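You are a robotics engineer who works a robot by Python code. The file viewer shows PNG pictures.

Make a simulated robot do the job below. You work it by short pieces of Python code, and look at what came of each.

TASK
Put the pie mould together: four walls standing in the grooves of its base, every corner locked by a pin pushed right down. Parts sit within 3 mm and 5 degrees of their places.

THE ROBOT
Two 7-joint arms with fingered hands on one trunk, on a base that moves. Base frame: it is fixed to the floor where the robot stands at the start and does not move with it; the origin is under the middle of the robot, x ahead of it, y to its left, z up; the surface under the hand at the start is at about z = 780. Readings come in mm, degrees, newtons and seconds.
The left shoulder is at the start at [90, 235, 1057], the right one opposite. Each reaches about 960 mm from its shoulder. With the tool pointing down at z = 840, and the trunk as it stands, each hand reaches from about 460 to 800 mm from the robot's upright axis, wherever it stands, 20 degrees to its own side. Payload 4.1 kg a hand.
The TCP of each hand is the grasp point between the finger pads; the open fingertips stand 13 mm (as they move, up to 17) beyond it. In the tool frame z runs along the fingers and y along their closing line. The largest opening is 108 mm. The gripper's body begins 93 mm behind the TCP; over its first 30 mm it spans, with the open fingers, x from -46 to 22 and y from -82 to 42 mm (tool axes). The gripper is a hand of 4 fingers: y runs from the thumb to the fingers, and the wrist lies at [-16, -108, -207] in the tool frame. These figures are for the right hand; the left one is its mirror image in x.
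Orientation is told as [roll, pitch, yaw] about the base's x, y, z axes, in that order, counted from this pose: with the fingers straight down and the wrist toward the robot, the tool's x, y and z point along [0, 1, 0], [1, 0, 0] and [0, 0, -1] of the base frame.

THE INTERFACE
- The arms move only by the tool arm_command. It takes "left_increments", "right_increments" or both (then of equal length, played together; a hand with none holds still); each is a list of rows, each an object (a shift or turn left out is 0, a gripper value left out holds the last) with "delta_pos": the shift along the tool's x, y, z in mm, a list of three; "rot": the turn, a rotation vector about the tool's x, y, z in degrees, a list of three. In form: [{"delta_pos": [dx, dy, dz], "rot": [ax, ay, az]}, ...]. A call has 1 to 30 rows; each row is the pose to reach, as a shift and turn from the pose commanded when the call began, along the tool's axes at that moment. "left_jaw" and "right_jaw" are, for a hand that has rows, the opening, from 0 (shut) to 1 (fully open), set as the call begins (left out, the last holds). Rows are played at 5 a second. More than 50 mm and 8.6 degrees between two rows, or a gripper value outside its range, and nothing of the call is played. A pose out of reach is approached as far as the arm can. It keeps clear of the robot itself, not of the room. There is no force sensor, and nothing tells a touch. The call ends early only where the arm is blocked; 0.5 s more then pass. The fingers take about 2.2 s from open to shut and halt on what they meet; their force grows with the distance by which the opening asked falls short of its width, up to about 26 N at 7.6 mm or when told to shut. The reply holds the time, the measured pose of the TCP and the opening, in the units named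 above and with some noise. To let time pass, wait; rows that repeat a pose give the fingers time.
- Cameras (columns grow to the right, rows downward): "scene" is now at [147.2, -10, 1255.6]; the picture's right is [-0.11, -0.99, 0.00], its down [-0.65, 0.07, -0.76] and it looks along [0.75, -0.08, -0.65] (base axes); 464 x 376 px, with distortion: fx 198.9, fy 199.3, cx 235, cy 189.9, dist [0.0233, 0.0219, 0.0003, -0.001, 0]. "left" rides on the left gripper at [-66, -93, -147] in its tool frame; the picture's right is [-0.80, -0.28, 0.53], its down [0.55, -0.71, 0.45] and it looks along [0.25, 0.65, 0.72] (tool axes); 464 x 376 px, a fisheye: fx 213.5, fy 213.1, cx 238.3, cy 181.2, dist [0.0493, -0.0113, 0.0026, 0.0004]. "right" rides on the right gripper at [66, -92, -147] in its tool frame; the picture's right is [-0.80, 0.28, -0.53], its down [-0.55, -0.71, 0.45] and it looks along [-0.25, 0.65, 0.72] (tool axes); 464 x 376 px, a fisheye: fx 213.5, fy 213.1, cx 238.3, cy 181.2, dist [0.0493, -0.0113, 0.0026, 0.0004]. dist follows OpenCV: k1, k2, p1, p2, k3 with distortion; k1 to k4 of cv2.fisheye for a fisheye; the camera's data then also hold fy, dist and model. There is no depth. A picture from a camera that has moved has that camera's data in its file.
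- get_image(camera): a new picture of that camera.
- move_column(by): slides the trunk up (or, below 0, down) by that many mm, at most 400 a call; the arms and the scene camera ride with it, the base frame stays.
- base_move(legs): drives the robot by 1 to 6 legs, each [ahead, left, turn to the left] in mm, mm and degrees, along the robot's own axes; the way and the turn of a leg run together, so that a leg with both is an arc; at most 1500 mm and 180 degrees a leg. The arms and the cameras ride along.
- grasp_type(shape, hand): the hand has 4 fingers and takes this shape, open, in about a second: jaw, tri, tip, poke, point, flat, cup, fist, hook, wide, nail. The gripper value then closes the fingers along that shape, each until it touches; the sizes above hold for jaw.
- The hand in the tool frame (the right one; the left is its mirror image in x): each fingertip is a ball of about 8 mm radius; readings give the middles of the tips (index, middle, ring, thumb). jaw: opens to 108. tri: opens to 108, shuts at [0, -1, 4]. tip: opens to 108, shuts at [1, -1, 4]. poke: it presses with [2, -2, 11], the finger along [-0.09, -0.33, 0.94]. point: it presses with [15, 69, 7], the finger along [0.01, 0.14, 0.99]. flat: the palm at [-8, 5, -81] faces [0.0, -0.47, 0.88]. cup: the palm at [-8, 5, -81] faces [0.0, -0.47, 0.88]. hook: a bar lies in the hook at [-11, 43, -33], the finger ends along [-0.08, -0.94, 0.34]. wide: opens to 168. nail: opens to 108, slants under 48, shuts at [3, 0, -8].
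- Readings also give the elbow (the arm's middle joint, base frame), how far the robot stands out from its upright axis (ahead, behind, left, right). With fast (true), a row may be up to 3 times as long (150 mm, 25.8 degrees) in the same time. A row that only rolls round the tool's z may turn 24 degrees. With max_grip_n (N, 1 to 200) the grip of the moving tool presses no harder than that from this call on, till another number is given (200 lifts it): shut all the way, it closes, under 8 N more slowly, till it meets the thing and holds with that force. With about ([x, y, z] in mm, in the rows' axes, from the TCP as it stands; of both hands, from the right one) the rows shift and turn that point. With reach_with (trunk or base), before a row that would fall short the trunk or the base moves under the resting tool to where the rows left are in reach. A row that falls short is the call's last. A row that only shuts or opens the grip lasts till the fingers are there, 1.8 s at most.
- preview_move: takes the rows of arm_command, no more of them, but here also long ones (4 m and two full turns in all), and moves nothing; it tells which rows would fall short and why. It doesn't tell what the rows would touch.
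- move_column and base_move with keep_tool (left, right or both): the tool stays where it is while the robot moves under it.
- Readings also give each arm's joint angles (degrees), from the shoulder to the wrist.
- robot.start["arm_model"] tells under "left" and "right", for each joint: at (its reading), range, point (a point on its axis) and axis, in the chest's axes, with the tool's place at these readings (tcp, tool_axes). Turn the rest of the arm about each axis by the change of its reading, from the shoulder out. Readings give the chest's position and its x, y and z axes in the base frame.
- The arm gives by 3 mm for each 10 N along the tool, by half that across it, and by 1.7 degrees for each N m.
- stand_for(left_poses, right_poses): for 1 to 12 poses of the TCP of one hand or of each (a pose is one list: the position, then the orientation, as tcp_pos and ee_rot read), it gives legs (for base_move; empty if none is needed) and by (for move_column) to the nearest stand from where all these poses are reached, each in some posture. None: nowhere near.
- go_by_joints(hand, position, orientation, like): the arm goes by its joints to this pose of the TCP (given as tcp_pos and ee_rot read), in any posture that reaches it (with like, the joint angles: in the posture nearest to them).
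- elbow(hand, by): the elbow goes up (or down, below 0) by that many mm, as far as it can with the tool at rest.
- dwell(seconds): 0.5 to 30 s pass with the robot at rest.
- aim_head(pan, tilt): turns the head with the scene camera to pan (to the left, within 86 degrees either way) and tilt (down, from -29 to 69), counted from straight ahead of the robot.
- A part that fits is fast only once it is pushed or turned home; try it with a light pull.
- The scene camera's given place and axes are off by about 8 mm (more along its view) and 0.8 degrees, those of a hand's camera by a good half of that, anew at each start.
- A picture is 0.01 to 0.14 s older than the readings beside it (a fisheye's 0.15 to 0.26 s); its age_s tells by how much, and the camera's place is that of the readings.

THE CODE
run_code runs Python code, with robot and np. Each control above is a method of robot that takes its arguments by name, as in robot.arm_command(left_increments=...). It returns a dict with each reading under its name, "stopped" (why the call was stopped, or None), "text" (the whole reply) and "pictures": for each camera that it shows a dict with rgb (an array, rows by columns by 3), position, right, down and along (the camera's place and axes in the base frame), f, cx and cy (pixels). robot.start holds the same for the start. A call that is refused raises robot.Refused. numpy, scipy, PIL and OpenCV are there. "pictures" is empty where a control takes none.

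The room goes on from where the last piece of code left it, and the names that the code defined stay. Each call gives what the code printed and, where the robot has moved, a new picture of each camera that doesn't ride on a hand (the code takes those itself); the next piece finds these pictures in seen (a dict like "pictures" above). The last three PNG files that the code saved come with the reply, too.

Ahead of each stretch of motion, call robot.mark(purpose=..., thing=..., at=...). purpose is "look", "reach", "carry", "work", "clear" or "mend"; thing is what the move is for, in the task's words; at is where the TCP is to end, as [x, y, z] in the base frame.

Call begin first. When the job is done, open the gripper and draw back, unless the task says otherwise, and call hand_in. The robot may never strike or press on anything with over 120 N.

Request:
begin()

```text
The code runs in /workdir/runs/start0.
time_s: 0.0
left_tcp_pos: [621.9, 202.0, 1011.0]
left_ee_rot: [0.0, 0.1, -0.1]
left_width: 107.5
left_shape: jaw
left_fingertips: [[-8.9, 60.8, 3.6], [9.3, 62.1, 4.1], [28.4, 62.5, -0.6], [6.2, -60.7, 1.6]]
left_joint angles: [70.4, 59.6, -39.7, 124.2, 65.2, -101.2, 69.3]
left_elbow: [379.5, 488.7, 1054.9]
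right_tcp_pos: [483.5, -191.4, 1053.8]
right_ee_rot: [0.0, 0.0, 0.0]
right_width: 107.5
right_shape: jaw
right_fingertips: [[8.6, 61.2, 3.4], [-9.3, 62.7, 4.2], [-28.6, 62.4, -0.4], [-7.3, -61.5, 2.2]]
right_joint angles: [82.0, 68.9, -34.6, 122.1, -97.8, 105.3, -113.4]
right_elbow: [344.2, -513.6, 1136.5]
trunk travel left (down, up): [-550.0, 390.0]
robot x, y, heading: [-1.1, 2.4, -0.2]
stands out: [703.0, 289.0, 568.0, 591.0]
chest position: [3.6, -0.2, 1042.6]
chest axes: [[1.0, 0.0, -0.004], [0.0, 1.0, 0.0001], [0.004, -0.0001, 1.0]]
head pan, tilt: [-6.1, 40.5]
at 0 s; pictures: scene
```

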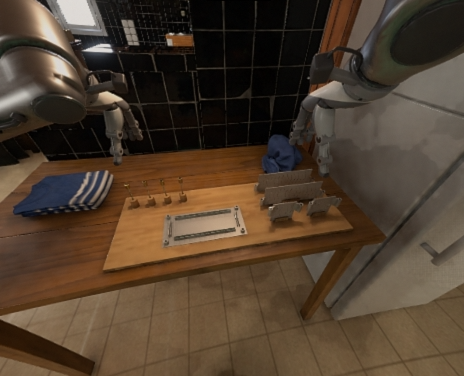

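```python
import numpy as np, cv2, json
from PIL import Image
print(robot.start.keys())
for k,v in robot.start.items():
    if k not in('pictures','text'): print(k, v)
P={}
for c in ['scene','left','right']:
    r=robot.get_image(camera=c)
    p=r['pictures'][c]
    P[c]=p
    print(c,{k:v for k,v in p.items() if k!='rgb'})
def save(p,name,s=3,box=None):
    im=p['rgb'] if isinstance(p,dict) else p
    if box: im=im[box[1]:box[3],box[0]:box[2]]
    im=cv2.resize(np.ascontiguousarray(im),None,fx=s,fy=s,interpolation=cv2.INTER_CUBIC)
    Image.fromarray(im).save(name)
save(P['scene'],'s.png',5,(90,140,370,290))
save(P['left'],'l.png',2.5)
save(P['right'],'r.png',2.5)
```

```text
dict_keys(['stopped', 'text', 'time_s', 'left_tcp_pos', 'left_ee_rot', 'left_width', 'left_shape', 'left_fingertips', 'left_joint angles', 'left_elbow', 'right_tcp_pos', 'right_ee_rot', 'right_width', 'right_shape', 'right_fingertips', 'right_joint angles', 'right_elbow', 'trunk travel left (down, up)', 'robot x, y, heading', 'stands out', 'chest position', 'chest axes', 'head pan, tilt', 'pictures', 'arm_model'])
stopped None
time_s 0.0
left_tcp_pos [621.9, 202.0, 1011.0]
left_ee_rot [0.0, 0.1, -0.1]
left_width 107.5
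left_shape jaw
left_fingertips [[-8.9, 60.8, 3.6], [9.3, 62.1, 4.1], [28.4, 62.5, -0.6], [6.2, -60.7, 1.6]]
left_joint angles [70.4, 59.6, -39.7, 124.2, 65.2, -101.2, 69.3]
left_elbow [379.5, 488.7, 1054.9]
right_tcp_pos [483.5, -191.4, 1053.8]
right_ee_rot [0.0, 0.0, 0.0]
right_width 107.5
right_shape jaw
right_fingertips [[8.6, 61.2, 3.4], [-9.3, 62.7, 4.2], [-28.6, 62.4, -0.4], [-7.3, -61.5, 2.2]]
right_joint angles [82.0, 68.9, -34.6, 122.1, -97.8, 105.3, -113.4]
right_elbow [344.2, -513.6, 1136.5]
trunk travel left (down, up) [-550.0, 390.0]
robot x, y, heading [-1.1, 2.4, -0.2]
stands out [703.0, 289.0, 568.0, 591.0]
chest position [3.6, -0.2, 1042.6]
chest axes [[1.0, 0.0, -0.004], [0.0, 1.0, 0.0001], [0.004, -0.0001, 1.0]]
head pan, tilt [-6.1, 40.5]
arm_model {'left': {'at': [70.41, 59.61, -39.71, 124.16, 65.18, -101.2, 69.31], 'range': [[-66.0, 170.0], [-23.0, 147.0], [-147.0, 147.0], [2.0, 144.0], [-164.0, 164.0], [-115.0, 115.0], [-172.0, 172.0]], 'point': [[65.8, 165.7, 0.6], [86.3, 235.1, 14.4], [166.2, 317.5, 10.5], [373.5, 490.2, 14.5], [420.0, 401.0, 59.5], [503.8, 218.0, 178.5], [537.2, 218.0, 134.8]], 'axis': [[0.0012, -0.9554, -0.2954], [0.3316, -0.2783, 0.9014], [-0.6956, -0.7176, 0.0343], [0.2784, -0.3133, -0.9079], [-0.1574, 0.9176, -0.3649], [-0.7431, -0.3534, -0.5683], [-0.6075, 0.0, 0.7944]], 'slides': [False, False, False, False, False, False, False], 'tcp': [613.4, 201.8, -27.7], 'tool_axes': [[-0.0001, 1.0, 0.0], [1.0, 0.0001, 0.0071], [0.0071, 0.0, -1.0]]}, 'right': {'at': [81.98, 68.92, -34.6, 122.12, -97.84, 105.34, -113.41], 'range': [[-66.0, 170.0], [-23.0, 147.0], [-147.0, 147.0], [2.0, 144.0], [-164.0, 164.0], [-115.0, 115.0], [-172.0, 172.0]], 'point': [[65.8, -165.6, 0.6], [87.3, -233.6, 18.6], [157.7, -322.7, 36.0], [339.4, -512.9,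 96.2], [380.2, -430.8, 157.3], [364.8, -206.2, 220.2], [398.2, -206.2, 176.5]], 'axis': [[-0.0012, -0.9553, 0.2956], [-0.1357, -0.2927, -0.9465], [0.6127, -0.7755, 0.152], [-0.5637, -0.2942, 0.7718], [0.1433, 0.8854, 0.4421], [-0.729, 0.3966, -0.5579], [0.6076, -0.0005, -0.7942]], 'slides': [False, False, False, False, False, False, False], 'tcp': [474.5, -190.1, 14.0], 'tool_axes': [[-0.0004, 1.0, -0.0009], [1.0, 0.0004, 0.0073], [0.0073, -0.0009, -1.0]]}}
scene {'position': array([ 147.2,  -10. , 1255.6]), 'right': array([-1.068e-01, -9.943e-01,  3.000e-04]), 'down': array([-0.6484,  0.0694, -0.7581]), 'along': array([ 0.7538, -0.0812, -0.6521]), 'f': 198.9, 'cx': 235.0, 'cy': 189.9, 'fy': 199.3, 'dist': array([ 0.0233,  0.0219,  0.0003, -0.001 ,  0.    ]), 'model': 'radial', 'age_s': 0.12}
left {'position': array([ 528.5,  134.5, 1158.4]), 'right': array([-0.284 , -0.7972, -0.5327]), 'down': array([-0.7053,  0.55  , -0.4471]), 'along': array([ 0.6494,  0.2488, -0.7186]), 'f': 213.5, 'cx': 238.3, 'cy': 181.2, 'fy': 213.1, 'dist': array([ 0.0493, -0.0113,  0.0026,  0.0004]), 'model': 'fisheye', 'age_s': 0.225}
right {'position': array([ 391. , -124.9, 1198.5]), 'right': array([ 0.2851, -0.7973,  0.5321]), 'down': array([-0.7047, -0.5506, -0.4474]), 'along': array([ 0.6496, -0.2475, -0.7189]), 'f': 213.5, 'cx': 238.3, 'cy': 181.2, 'fy': 213.1, 'dist': array([ 0.0493, -0.0113,  0.0026,  0.0004]), 'model': 'fisheye', 'age_s': 0.195}
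at 0 s; pictures: s.png, l.png, r.png
```

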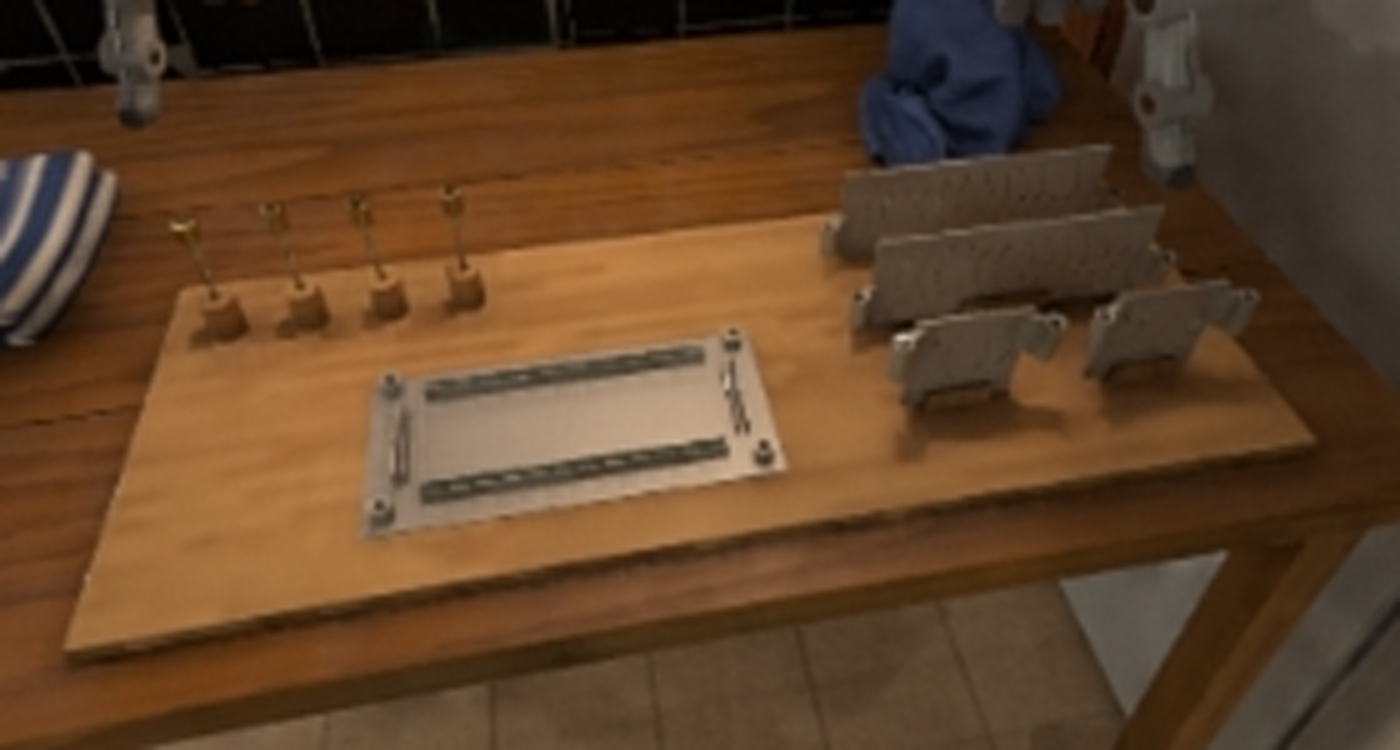

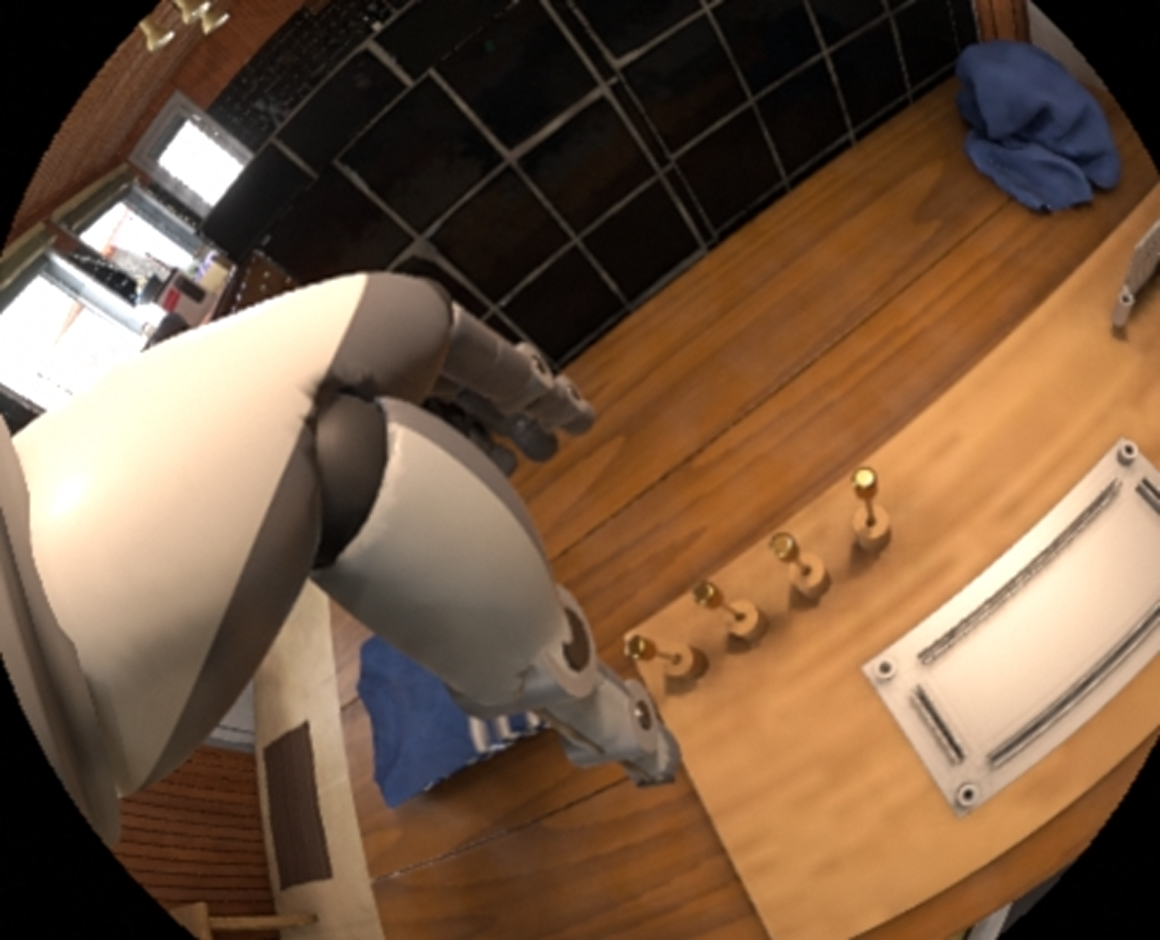

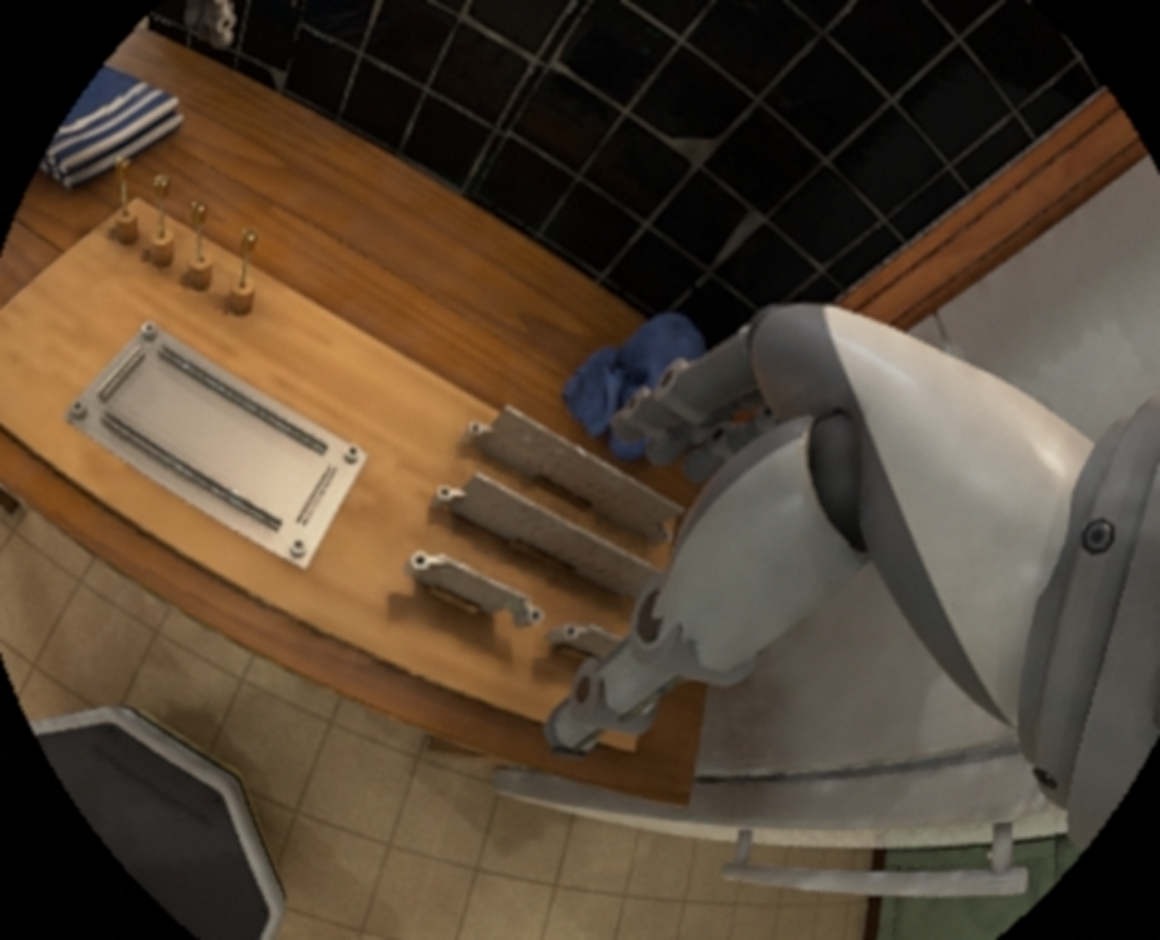

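```python
from scipy.spatial.transform import Rotation as Rot
from scipy.optimize import least_squares
def grab(c,n=6):
    ims=[];ps=[]
    for i in range(n):
        p=robot.get_image(camera=c)['pictures'][c]; ps.append(p); ims.append(p['rgb'].astype(np.float32))
    q=dict(ps[-1]); 
    for k in('position','right','down','along'): q[k]=np.mean([p[k] for p in ps],0)
    q['rgb']=np.clip(np.mean(ims,0)+.5,0,255).astype(np.uint8); q['fl']=np.mean(ims,0)
    return q
def camR(p):
    R=np.array([p['right'],p['down'],p['along']]).T
    U,S,V=np.linalg.svd(R); return U@V
def proj(p,X):
    X=np.atleast_2d(np.array(X,float)); Y=(X-p['position'])@camR(p)
    d=p['dist']
    if p['model']=='fisheye':
        r=np.hypot(Y[:,0],Y[:,1]); th=np.arctan2(r,Y[:,2]); td=th*(1+d[0]*th**2+d[1]*th**4+d[2]*th**6+d[3]*th**8)
        s=td/np.maximum(r,1e-9); x=Y[:,0]*s;y=Y[:,1]*s
    else:
        a=Y[:,0]/Y[:,2];b=Y[:,1]/Y[:,2];r2=a*a+b*b;k=1+d[0]*r2+d[1]*r2**2+d[4]*r2**3
        x=a*k+2*d[2]*a*b+d[3]*(r2+2*a*a);y=b*k+d[2]*(r2+2*b*b)+2*d[3]*a*b
    return np.c_[p['f']*x+p['cx'],p['fy']*y+p['cy']]
def ray(p,uv):
    x=(uv[0]-p['cx'])/p['f'];y=(uv[1]-p['cy'])/p['fy'];d=p['dist']
    if p['model']=='fisheye':
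        td=np.hypot(x,y);th=td
        for i in range(20): th=td/(1+d[0]*th**2+d[1]*th**4+d[2]*th**6+d[3]*th**8)
        v=np.array([np.sin(th)*x/td,np.sin(th)*y/td,np.cos(th)])
    else:
        K=np.array([[p['f'],0,p['cx']],[0,p['fy'],p['cy']],[0,0,1]])
        a,b=cv2.undistortPoints(np.array([[uv]],float),K,np.array(d))[0,0]; v=np.array([a,b,1]);v/=np.linalg.norm(v)
    return camR(p)@v
def onz(p,uv,z):
    v=ray(p,uv);return p['position']+v*(z-p['position'][2])/v[2]
def tri(obs):
    A=np.zeros((3,3));b=np.zeros(3)
    for p,uv in obs:
        v=ray(p,uv);M=np.eye(3)-np.outer(v,v);A+=M;b+=M@p['position']
    X=np.linalg.solve(A,b)
    return X,[np.round(proj(p,X)[0]-uv,1) for p,uv in obs]
def zoom(p,box,s,name=None,pts=None,lines=None,gain=1.0,tick=10):
    im=p['fl'] if 'fl' in p else p['rgb'].astype(np.float32)
    x0,y0,x1,y1=box
    M=np.array([[s,0,-(x0-.5)*s-.5],[0,s,-(y0-.5)*s-.5]],float)
    o=cv2.warpAffine(im,M,(int((x1-x0)*s),int((y1-y0)*s)),flags=cv2.INTER_CUBIC)
    o=np.clip(o*gain,0,255).astype(np.uint8)
    T=lambda uv:(int(round(((uv[0]-x0+.5)*s-.5)*16)),int(round(((uv[1]-y0+.5)*s-.5)*16)))
    for u in range((x0//tick+1)*tick,x1,tick):
        X=int((u-x0+.5)*s); cv2.line(o,(X,0),(X,8),(0,255,255),1); cv2.putText(o,str(u),(X-12,20),0,.38,(0,255,255),1)
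    for v in range((y0//tick+1)*tick,y1,tick):
        Y=int((v-y0+.5)*s); cv2.line(o,(0,Y),(8,Y),(0,255,255),1); cv2.putText(o,str(v),(10,Y+4),0,.38,(0,255,255),1)
    if pts is not None:
        for uv in pts: cv2.circle(o,T(uv),2*16,(255,0,0),-1,cv2.LINE_AA,4)
    if lines is not None:
        for L in lines:
            col=(0,255,0)
            if isinstance(L,tuple): L,col=L
            for a,b in zip(L[:-1],L[1:]): cv2.line(o,T(a),T(b),col,1,cv2.LINE_AA,4)
    if name: Image.fromarray(o).save(name)
    return o
S0=grab('scene',10);L0=grab('left',10);R0=grab('right',10)
zoom(S0,(245,160,350,230),12,'s.png',gain=1.5)
zoom(R0,(150,150,285,265),9,'r.png',gain=1.4)
zoom(L0,(240,165,464,335),6,'l.png')
```

```text
at 0 s; pictures: s.png, r.png, l.png
```

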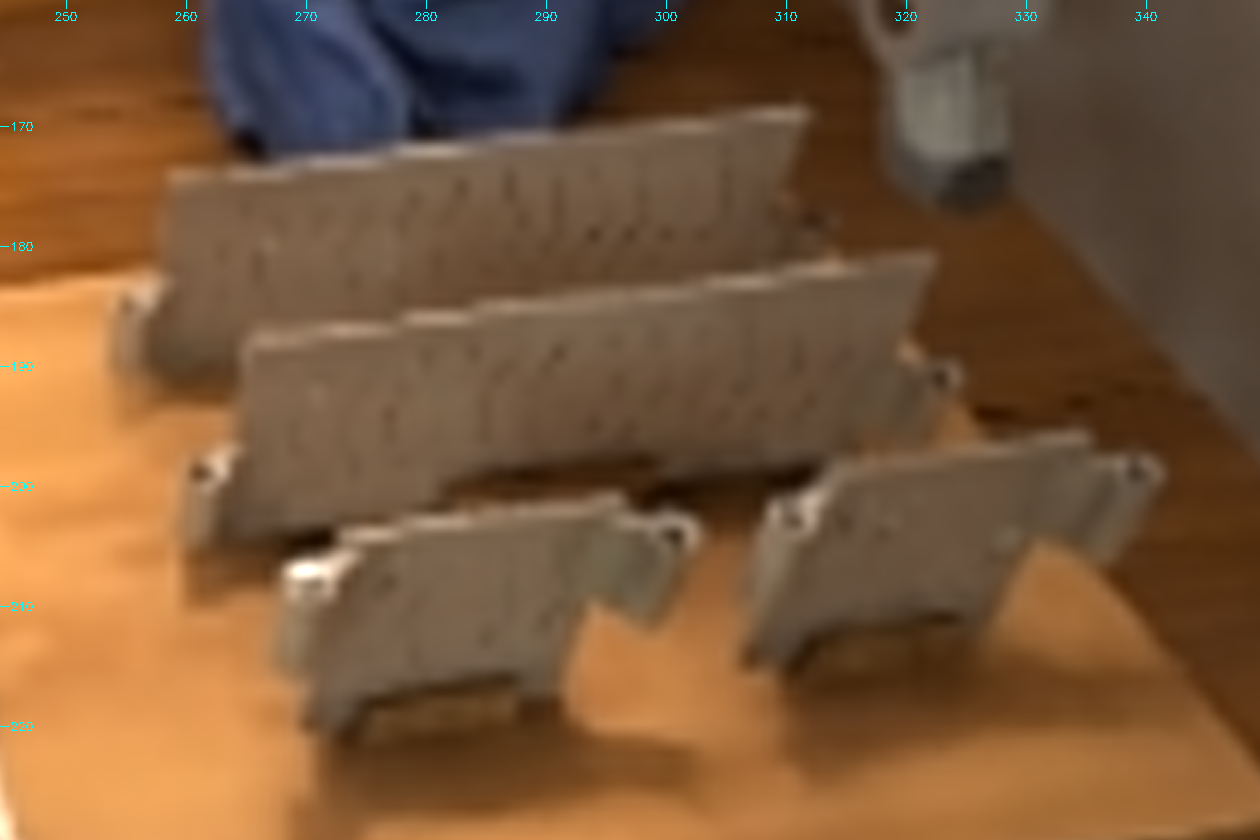

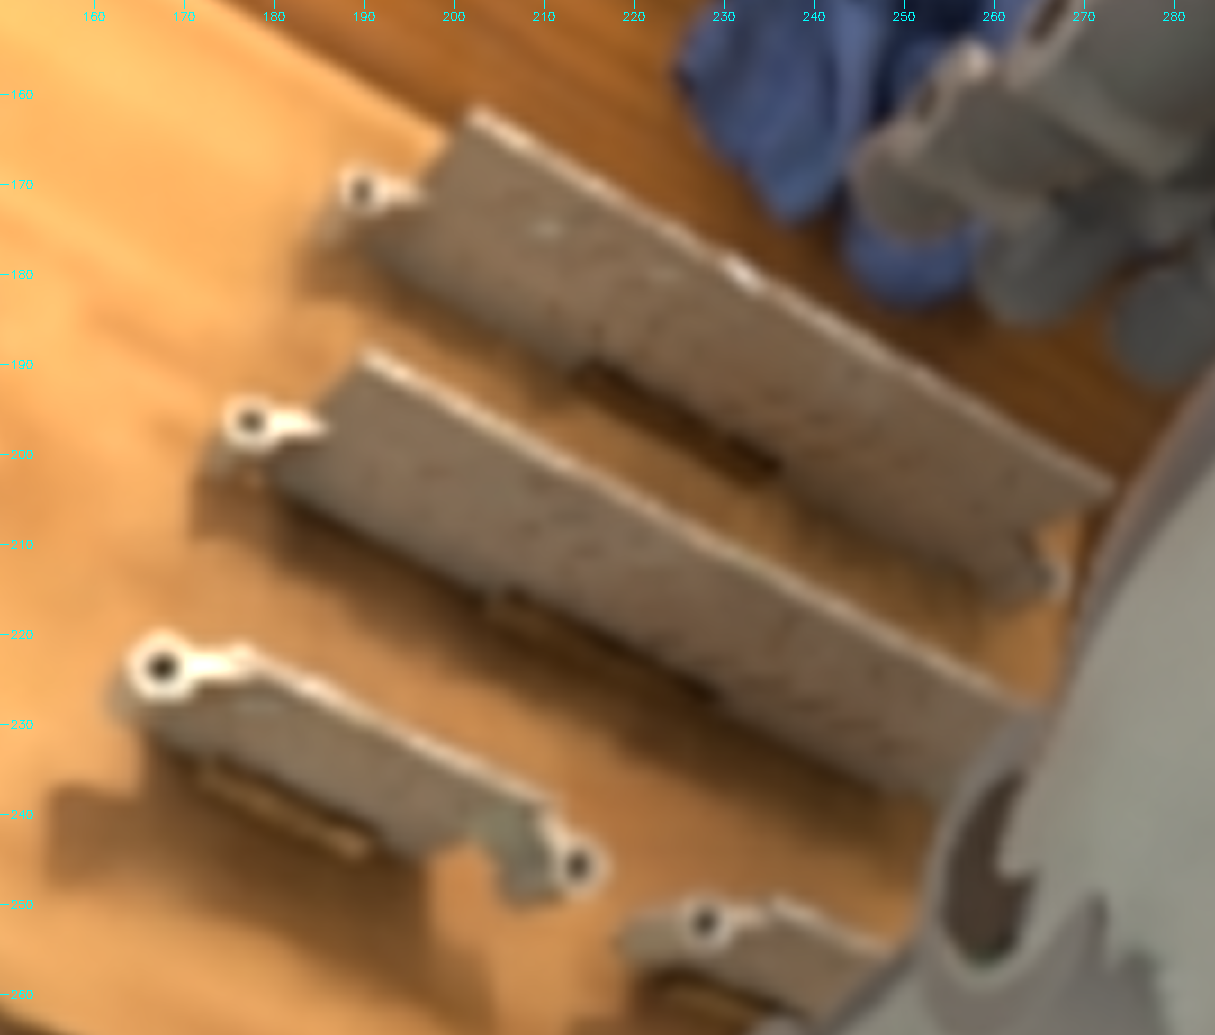

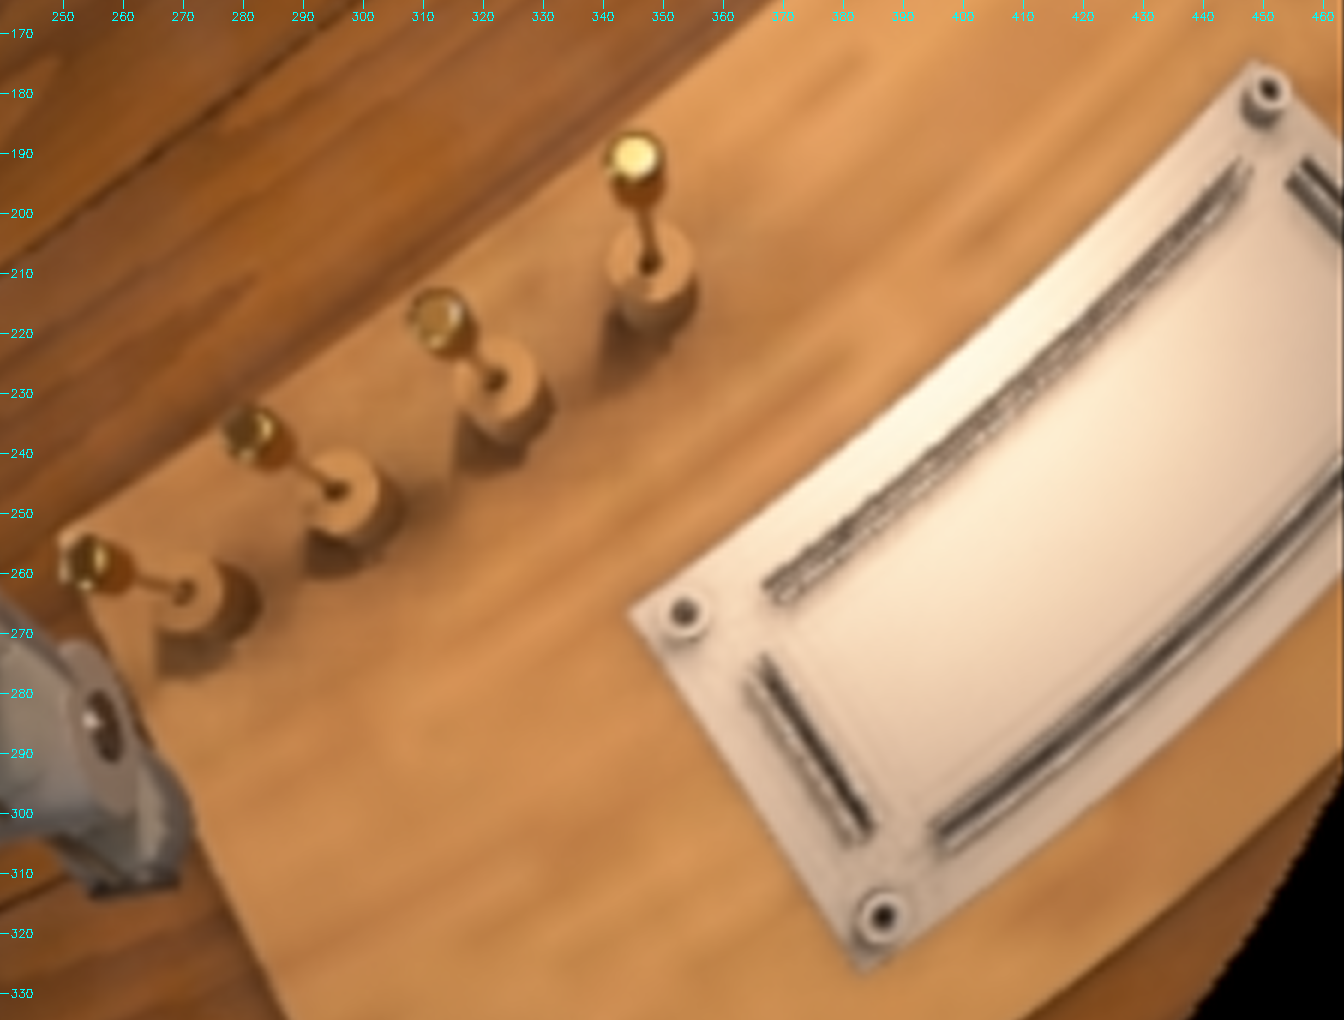

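```python
zoom(S0,(115,170,255,255),9,'s.png',gain=1.4)
zoom(R0,(20,55,155,235),7,'r.png',gain=1.3)
zoom(L0,(414,70,464,200),8,'l.png',gain=1.3)
```

```text
at 0 s; pictures: s.png, r.png, l.png
```

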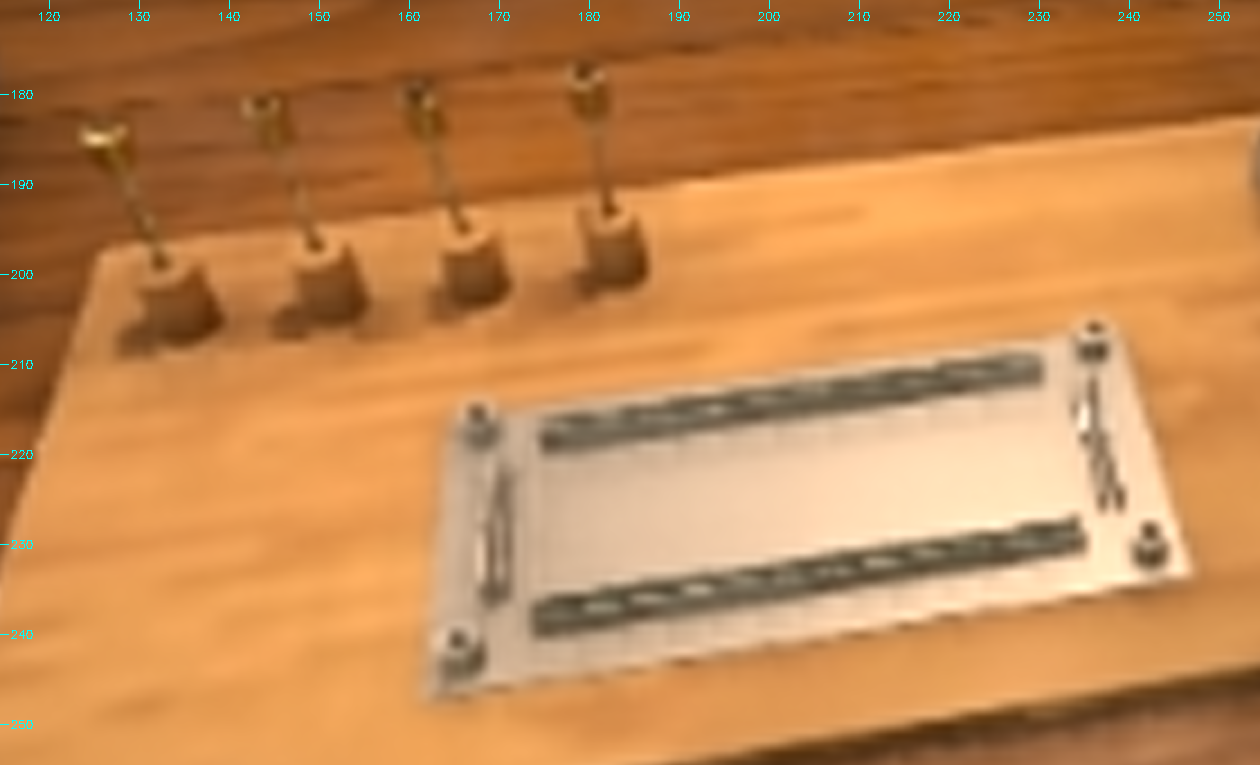

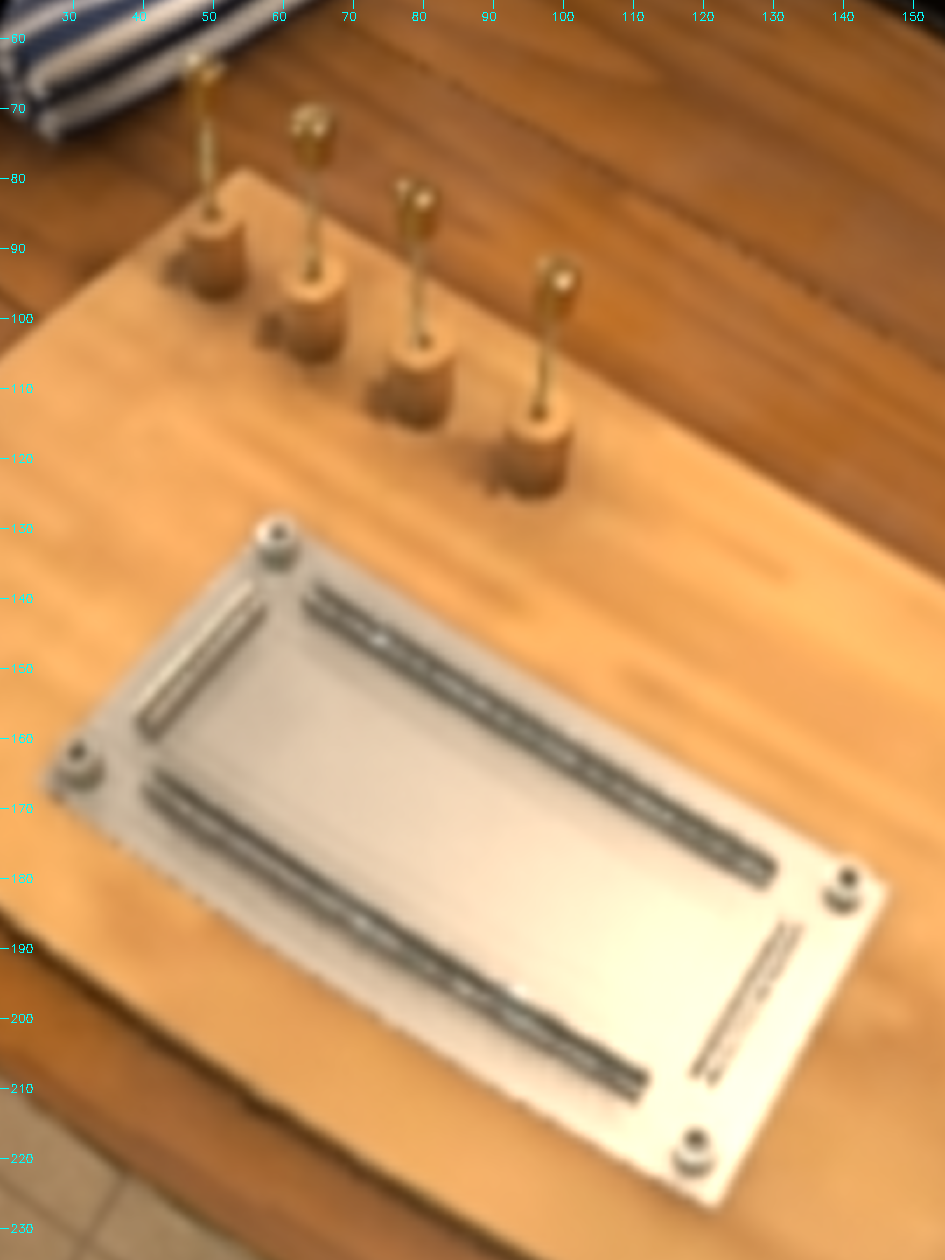

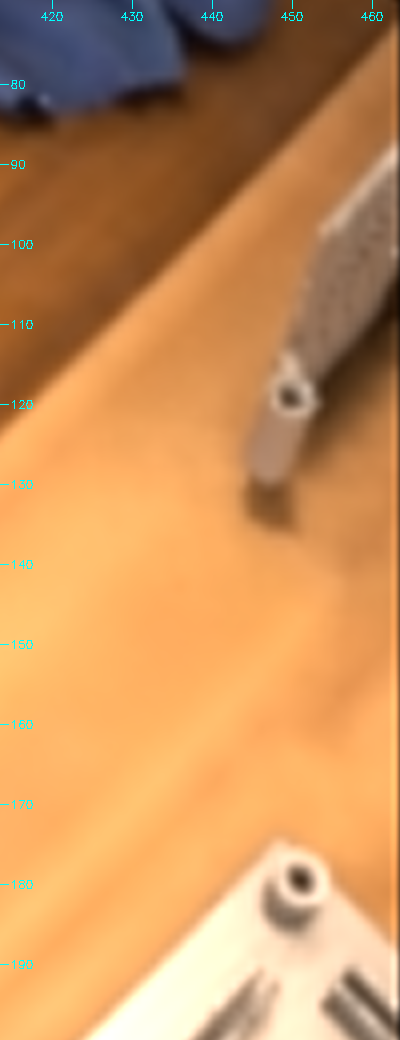

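```python
def dark(p,uv,r=2.0):
    g=p['fl'].mean(2); u,v=uv
    G=cv2.GaussianBlur(g,(0,0),0.5)
    s=10;x0=int(round(u))-5;y0=int(round(v))-5
    M=np.array([[s,0,-x0*s],[0,s,-y0*s]],float)
    o=cv2.warpAffine(G,M,(101,101),flags=cv2.INTER_CUBIC)
    yy,xx=np.mgrid[:101,:101];xx=xx/s+x0;yy=yy/s+y0
    m=np.hypot(xx-u,yy-v)<1.2
    k=np.argmin(np.where(m,o,1e9));u,v=xx.flat[k],yy.flat[k]
    for it in range(3):
        m=np.hypot(xx-u,yy-v)<r
        lo=o[m].min();hi=np.percentile(o[m],60)
        w=np.clip(hi-o,0,None)*m
        u,v=(w*xx).sum()/w.sum(),(w*yy).sum()/w.sum()
    return np.array([u,v])
V={'S0':S0,'L0':L0,'R0':R0}
OBS={}
def add(name,view,uv,ref=True,r=1.8):
    uv=dark(V[view],uv,r) if ref else np.array(uv,float)
    OBS.setdefault(name,{})[view]=uv
for n,s,l,r in [('sFL',(167.7,215),(353.5,266.7),(59.5,130.6)),('sFR',(236.2,206),(451,179.4),(140.8,180)),('sNL',(165.5,240.5),(386.7,317.2),(30.7,162)),('sNR',(242.4,228.4),None,(118.9,217.3)),
  ('h1',(132.3,198.7),(270,263.2),(49.9,85)),('h2',(149.5,196.5),(295.5,246.2),(64.3,93.6)),('h3',(165.7,194.5),(322,227.8),(80,103.2)),('h4',(182.2,192.7),(347.8,208.3),(96.6,113.4)),
  ('AL',(255.5,185),(449.7,119.1),(189.9,170.8)),('AR',(312.6,178),None,None),('BL',(261.3,198.8),None,(177.5,196.4)),('BR',(322.8,190.8),None,None),
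  ('CL',None,None,(167.6,223.6)),('CR',(300.6,204),None,(213.7,245.6)),('DL',(310.6,202.4),None,(227.9,252)),('DR',(339.2,198.6),None,None)]:
    for vw,uv in(('S0',s),('L0',l),('R0',r)):
        if uv: add(n,vw,uv,ref=n[0]!='h')
add('AtL','S0',(258.6,174.2),0);add('AtL','R0',(202,162.2),0);add('AtL','L0',(453.8,98.6),0)
add('AtR','S0',(311.9,168.7),0);add('AtR','R0',(273.2,203.5),0)
add('BtL','S0',(264.8,187.8),0);add('BtL','R0',(190,189.2),0)
add('CtL','S0',(272.6,204.1),0);add('CtL','R0',(175.7,222),0)
add('CtR','S0',(296.3,201),0);add('CtR','R0',(210.8,239),0)
add('DtL','S0',(313.6,198.6),0);add('DtL','R0',(235.3,250),0)
add('pFL','S0',(164.4,216),0);add('pFL','L0',(344,266.2),0)
add('pNL','S0',(161.7,246.9),0);add('pNL','L0',(383.3,326.5),0);add('pNL','R0',(25.8,166.8),0)
add('pNR','S0',(247.2,233.5),0);add('pNR','R0',(121.8,227.2),0)
add('pFR','L0',(448.3,174.3),0);add('pFR','R0',(146.6,181.5),0)
add('p1','S0',(126,184.3),0);add('p1','L0',(253.4,257.8),0);add('p1','R0',(48.9,63.7),0)
add('p2','S0',(143.6,181),0);add('p2','L0',(281.2,236.6),0);add('p2','R0',(64.2,71.6),0)
add('p3','S0',(161,179.5),0);add('p3','L0',(312.4,217.3),0);add('p3','R0',(79,81.7),0)
add('p4','S0',(179.5,177.6),0);add('p4','L0',(345.2,190.6),0);add('p4','R0',(99.3,93),0)
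np.set_printoptions(suppress=True,precision=2,linewidth=160)
for n,o in OBS.items():
    if len(o)>1:
        X,e=tri([(V[k],uv) for k,uv in o.items()]);print(n,X.round(1),dict(zip(o,e)))
```

```text
sFL [571.7 140.8 804.8] {'S0': array([ 2.1, -1.5]), 'L0': array([-3.1,  0. ]), 'R0': array([-2.5,  2. ])}
sFR [587.  -67.5 813.4] {'S0': array([ 2. , -2.9]), 'L0': array([-2.8,  2.9]), 'R0': array([-2.3,  2.5])}
sNL [480.5 131.9 809. ] {'S0': array([ 2.2, -1.9]), 'L0': array([-3.3, -0.7]), 'R0': array([-3.1,  2.7])}
sNR [517.5 -71.8 775.4] {'S0': array([-0.2, -0.1]), 'R0': array([0.1, 0.3])}
h1 [641.1 256.6 822. ] {'S0': array([ 2. , -0.2]), 'L0': array([-2.3, -0.7]), 'R0': array([-1.9,  0.7])}
h2 [644.5 204.5 824.2] {'S0': array([ 2. , -0.5]), 'L0': array([-2.5, -0.2]), 'R0': array([-1.9,  0.8])}
h3 [647.2 153.1 826.5] {'S0': array([ 2.4, -0.7]), 'L0': array([-2.9,  0.5]), 'R0': array([-2.2,  0.7])}
h4 [649.9 102.  828.4] {'S0': array([ 2. , -1.1]), 'L0': array([-2.6,  1. ]), 'R0': array([-2. ,  0.9])}
AL [ 657.3 -143.   834.1] {'S0': array([ 0.9, -3.2]), 'L0': array([-1.3,  4.2]), 'R0': array([-0.8,  2.4])}
BL [ 617.4 -148.4  800.1] {'S0': array([0.1, 0.1]), 'R0': array([-0.1, -0.2])}
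CR [ 550.  -253.9  828.9] {'S0': array([0.5, 0. ]), 'R0': array([-0.5, -0.5])}
DL [ 539.5 -271.2  859.8] {'S0': array([ 1., -0.]), 'R0': array([-1.2, -1. ])}
AtL [ 661.6 -147.8  879.7] {'S0': array([ 1.7, -2.3]), 'R0': array([-1.9,  0.8]), 'L0': array([-1.1,  3.2])}
AtR [ 729.3 -362.1  829.8] {'S0': array([ 0.2, -0. ]), 'R0': array([-0.2, -0.1])}
BtL [ 622.3 -158.9  843.8] {'S0': array([0.5, 0.2]), 'R0': array([-0.4, -0.7])}
CtL [ 546.1 -165.1  845. ] {'S0': array([0.6, 0.2]), 'R0': array([-0.5, -0.8])}
CtR [ 552.4 -238.2  844.5] {'S0': array([0.4, 0. ]), 'R0': array([-0.4, -0.5])}
DtL [ 557.5 -293.3  844.4] {'S0': array([ 0.4, -0. ]), 'R0': array([-0.4, -0.4])}
pFL [576.5 153.9 801.8] {'S0': array([ 1.7, -0.6]), 'L0': array([-2.1,  2.6])}
pNL [470.1 141.6 799.9] {'S0': array([ 3. , -1.3]), 'L0': array([-3.2, -1.3]), 'R0': array([-3.9,  1.4])}
pNR [505.7 -85.7 771. ] {'S0': array([0.2, 0.1]), 'R0': array([-0.1, -0.3])}
pFR [598.1 -79.  813. ] {'L0': array([-0.1, -0.7]), 'R0': array([-0.5,  0.3])}
p1 [641.5 256.6 880.7] {'S0': array([ 1.7, -0.4]), 'L0': array([-2.6, -1.1]), 'R0': array([-2.1,  1.2])}
p2 [646.4 205.2 885. ] {'S0': array([ 2.2, -0.4]), 'L0': array([-3.1,  0.1]), 'R0': array([-1.9,  0.7])}
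p3 [644.8 153.9 888.6] {'S0': array([ 2.1, -0.6]), 'L0': array([-2.9,  0.7]), 'R0': array([-1.9,  0.5])}
p4 [649.2  98.8 890.3] {'S0': array([ 2.4, -1.2]), 'L0': array([-3.,  2.]), 'R0': array([-2. ,  0.6])}
at 0 s; pictures: none, as the robot has not moved
```

```python
CAMOF={'S0':'scene','L0':'left','R0':'right'}
def corr(p,c):
    q=dict(p);R=camR(p);R2=R@Rot.from_rotvec(np.radians(c[3:6])).as_matrix()
    q['position']=p['position']+R@c[:3];q['right'],q['down'],q['along']=R2.T;return q
def R2(a): a=np.radians(a);return np.array([[np.cos(a),-np.sin(a)],[np.sin(a),np.cos(a)]])
G0=dict(bx=540,by=30,byaw=4,sa=104,sb=46,zs=800,zp=790,pa=113,pb=55,
 hx=645,hy=180,hyaw=4,hd=51,zh=820,e=11,ztop=850,zkl=815,zks=845,
 Ax=690,Ay=-250,Ayaw=4,Bx=620,By=-250,Byaw=4,Cx=550,Cy=-200,Cyaw=4,Dx=560,Dy=-320,Dyaw=4,ll=95,ls=37)
def model(g):
    M={}
    def put(n,c,yaw,x,y,z): M[n]=np.r_[np.array(c)+R2(yaw)@[x,y],z]
    for n,sx,sy in(('FL',1,1),('FR',1,-1),('NL',-1,1),('NR',-1,-1)):
        put('s'+n,(g['bx'],g['by']),g['byaw'],sx*g['sb'],sy*g['sa'],g['zs'])
        put('p'+n,(g['bx'],g['by']),g['byaw'],sx*g['pb'],sy*g['pa'],g['zp'])
    for i in range(4): put('h%d'%(i+1),(g['hx'],g['hy']),g['hyaw'],0,(1.5-i)*g['hd'],g['zh'])
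    for w in 'ABCD':
        lg=w in'AB';c=(g[w+'x'],g[w+'y']);yw=g[w+'yaw']
        for s,sy in(('L',1),('R',-1)):
            put(w+s,c,yw,-g['e'],sy*(g['sa'] if lg else g['sb']),g['zkl'] if lg else g['zks'])
            put(w+'t'+s,c,yw,0,sy*(g['ll'] if lg else g['ls']),g['ztop'])
    return M
CAL={c:np.zeros(6) for c in('scene','left','right')}
SIG={'scene':np.array([4,4,7,.5,.5,.5]),'left':np.array([2.5,2.5,4,.3,.3,.3]),'right':np.array([2.5,2.5,4,.3,.3,.3])}
G=dict(G0);FREE={}
def solve(verbose=True,extra=None,vs=(0.4,0.08)):
    global G,CAL,FREE,VC,COV
    keys=list(G);M=model(G)
    fr=[n for n,o in OBS.items() if n not in M and len(o)>1]
    vn=sorted({k for o in OBS.values() for k in o})
    for n in fr:
        if n not in FREE: FREE[n]=tri([(corr(V[k],CAL[CAMOF[k]]),uv) for k,uv in OBS[n].items()])[0]
    x0=np.r_[[G[k] for k in keys],np.concatenate([CAL[c] for c in CAL]),np.zeros(6*len(vn)),np.concatenate([FREE[n] for n in fr]) if fr else []]
    def unpack(x):
        g=dict(zip(keys,x));i=len(keys);cal={c:x[i+6*j:i+6*j+6] for j,c in enumerate(CAL)};i+=18
        vc={k:x[i+6*j:i+6*j+6] for j,k in enumerate(vn)};i+=6*len(vn)
        return g,cal,vc,{n:x[i+3*j:i+3*j+3] for j,n in enumerate(fr)}
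    def res(x,rep=False):
        g,cal,vc,f=unpack(x);M=model(g);M.update(f);r=[];out={}
        for k in vn:
            p=corr(V[k],cal[CAMOF[k]]+vc[k]);ns=[n for n in OBS if k in OBS[n] and n in M]
            if not ns: continue
            e=proj(p,[M[n] for n in ns])-np.array([OBS[n][k] for n in ns])
            w=np.array([WT.get(n,.25 if(n[0] in'sh' or(len(n)==2 and n[0] in'ABCD')) else .6) for n in ns])
            r.append((e/w[:,None]).ravel());out[k]=dict(zip(ns,e.round(1).tolist()))
        if rep:return out
        for c in cal:r.append(cal[c]/SIG[c])
        for k in vc:r.append(vc[k]/np.array([vs[0]]*3+[vs[1]]*3))
        r.append(np.array([(g[k]-G0[k])/100 for k in keys]))
        if extra:r.append(np.array(extra(g,M,cal)))
        return np.concatenate(r)
    s=least_squares(res,x0,loss='soft_l1',f_scale=2,x_scale='jac')
    G,CAL,VC,f=unpack(s.x);FREE.update(f)
    COV=np.linalg.inv(s.jac.T@s.jac);sd=np.sqrt(np.diag(COV))
    if verbose:
        print('cost',s.cost);print(', '.join('%s %.1f(%.1f)'%(k,G[k],d) for k,d in zip(keys,sd)))
        for j,c in enumerate(CAL):print(c,CAL[c],sd[len(keys)+6*j:len(keys)+6*j+6])
        for n in fr:print(n,FREE[n].round(1),end='; ')
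        print()
        for k,o in res(s.x,True).items():print(k,VC[k],{n:e for n,e in o.items() if max(map(abs,e))>=.6})
WT={}
solve()
```

```text
cost 96.48896335329643
bx 537.5(4.0), by 34.4(2.1), byaw 5.1(0.2), sa 103.6(1.5), sb 44.5(0.7), zs 813.4(7.6), zp 803.9(7.7), pa 114.5(1.7), pb 54.8(0.9), hx 643.2(5.2), hy 177.5(3.5), hyaw 4.7(0.3), hd 49.5(0.8), zh 835.3(7.4), e 6.4(0.7), ztop 873.9(6.8), zkl 836.0(7.3), zks 867.6(7.0), Ax 678.9(5.7), Ay -241.4(4.1), Ayaw 6.2(0.5), Bx 610.1(4.9), By -246.3(4.1), Byaw 5.1(0.4), Cx 532.6(4.0), Cy -194.5(3.4), Cyaw 4.9(0.5), Dx 544.1(4.3), Dy -312.6(5.0), Dyaw 5.3(1.0), ll 93.4(1.6), ls 33.8(0.8)
scene [ 2.28 -9.61  3.3  -0.05  0.09 -0.13] [2.5  3.99 4.03 0.32 0.23 0.2 ]
left [ 0.19  1.17  8.16  0.02 -0.3   0.31] [2.27 2.1  4.89 0.25 0.28 0.21]
right [-0.36  1.43 -6.34  0.22 -0.16  0.16] [2.12 2.24 3.79 0.25 0.22 0.2 ]
p1 [635.2 249.2 895.4]; p2 [641.4 201.2 897.1]; p3 [641.9 153.3 897.4]; p4 [648.2 100.1 896.6]; 
L0 [ 0.    0.03  0.06  0.   -0.02  0.02] {}
R0 [-0.01  0.04 -0.05  0.01 -0.01  0.01] {'sFR': [-0.1, 0.7], 'sNR': [-0.0, 0.6], 'AtL': [0.0, 0.7], 'BtL': [-0.2, -1.1], 'pNL': [-0.7, -0.5]}
S0 [ 0.02 -0.06  0.01 -0.    0.   -0.  ] {'sFR': [-0.1, -0.8], 'sNR': [0.0, -0.8], 'AL': [-1.3, -1.6], 'CR': [0.2, -0.8], 'DL': [1.0, 3.0], 'AtL': [0.5, 0.6], 'AtR': [-0.4, -0.8], 'CtL': [0.9, 0.5], 'pFL': [0.5, 0.6], 'pNL': [0.2, 0.8]}
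at 0 s; pictures: none, as the robot has not moved
```

```python
def cv(k): return corr(V[k],CAL[CAMOF[k]]+VC.get(k,np.zeros(6)))
M=model(G)
print({n:OBS[n] for n in('AL','DL','CR','BL','BR','DR','AR')})
zoom(S0,(245,160,350,230),12,'s.png',gain=1.5,pts=proj(cv('S0'),list(M.values())))
zoom(R0,(150,150,285,265),9,'r.png',gain=1.4,pts=proj(cv('R0'),list(M.values())))
```

```text
{'AL': {'S0': array([257.11, 186.99]), 'L0': array([449.71, 119.24]), 'R0': array([189.58, 171.82])}, 'DL': {'S0': array([309.46, 199.49]), 'R0': array([227.8, 252.1])}, 'CR': {'S0': array([300.57, 204.93]), 'R0': array([213.72, 245.77])}, 'BL': {'S0': array([261.03, 199.11]), 'R0': array([177.4 , 196.36])}, 'BR': {'S0': array([322.63, 190.54])}, 'DR': {'S0': array([339.43, 198.14])}, 'AR': {'S0': array([312.47, 177.06])}}
at 0 s; pictures: s.png, r.png
```

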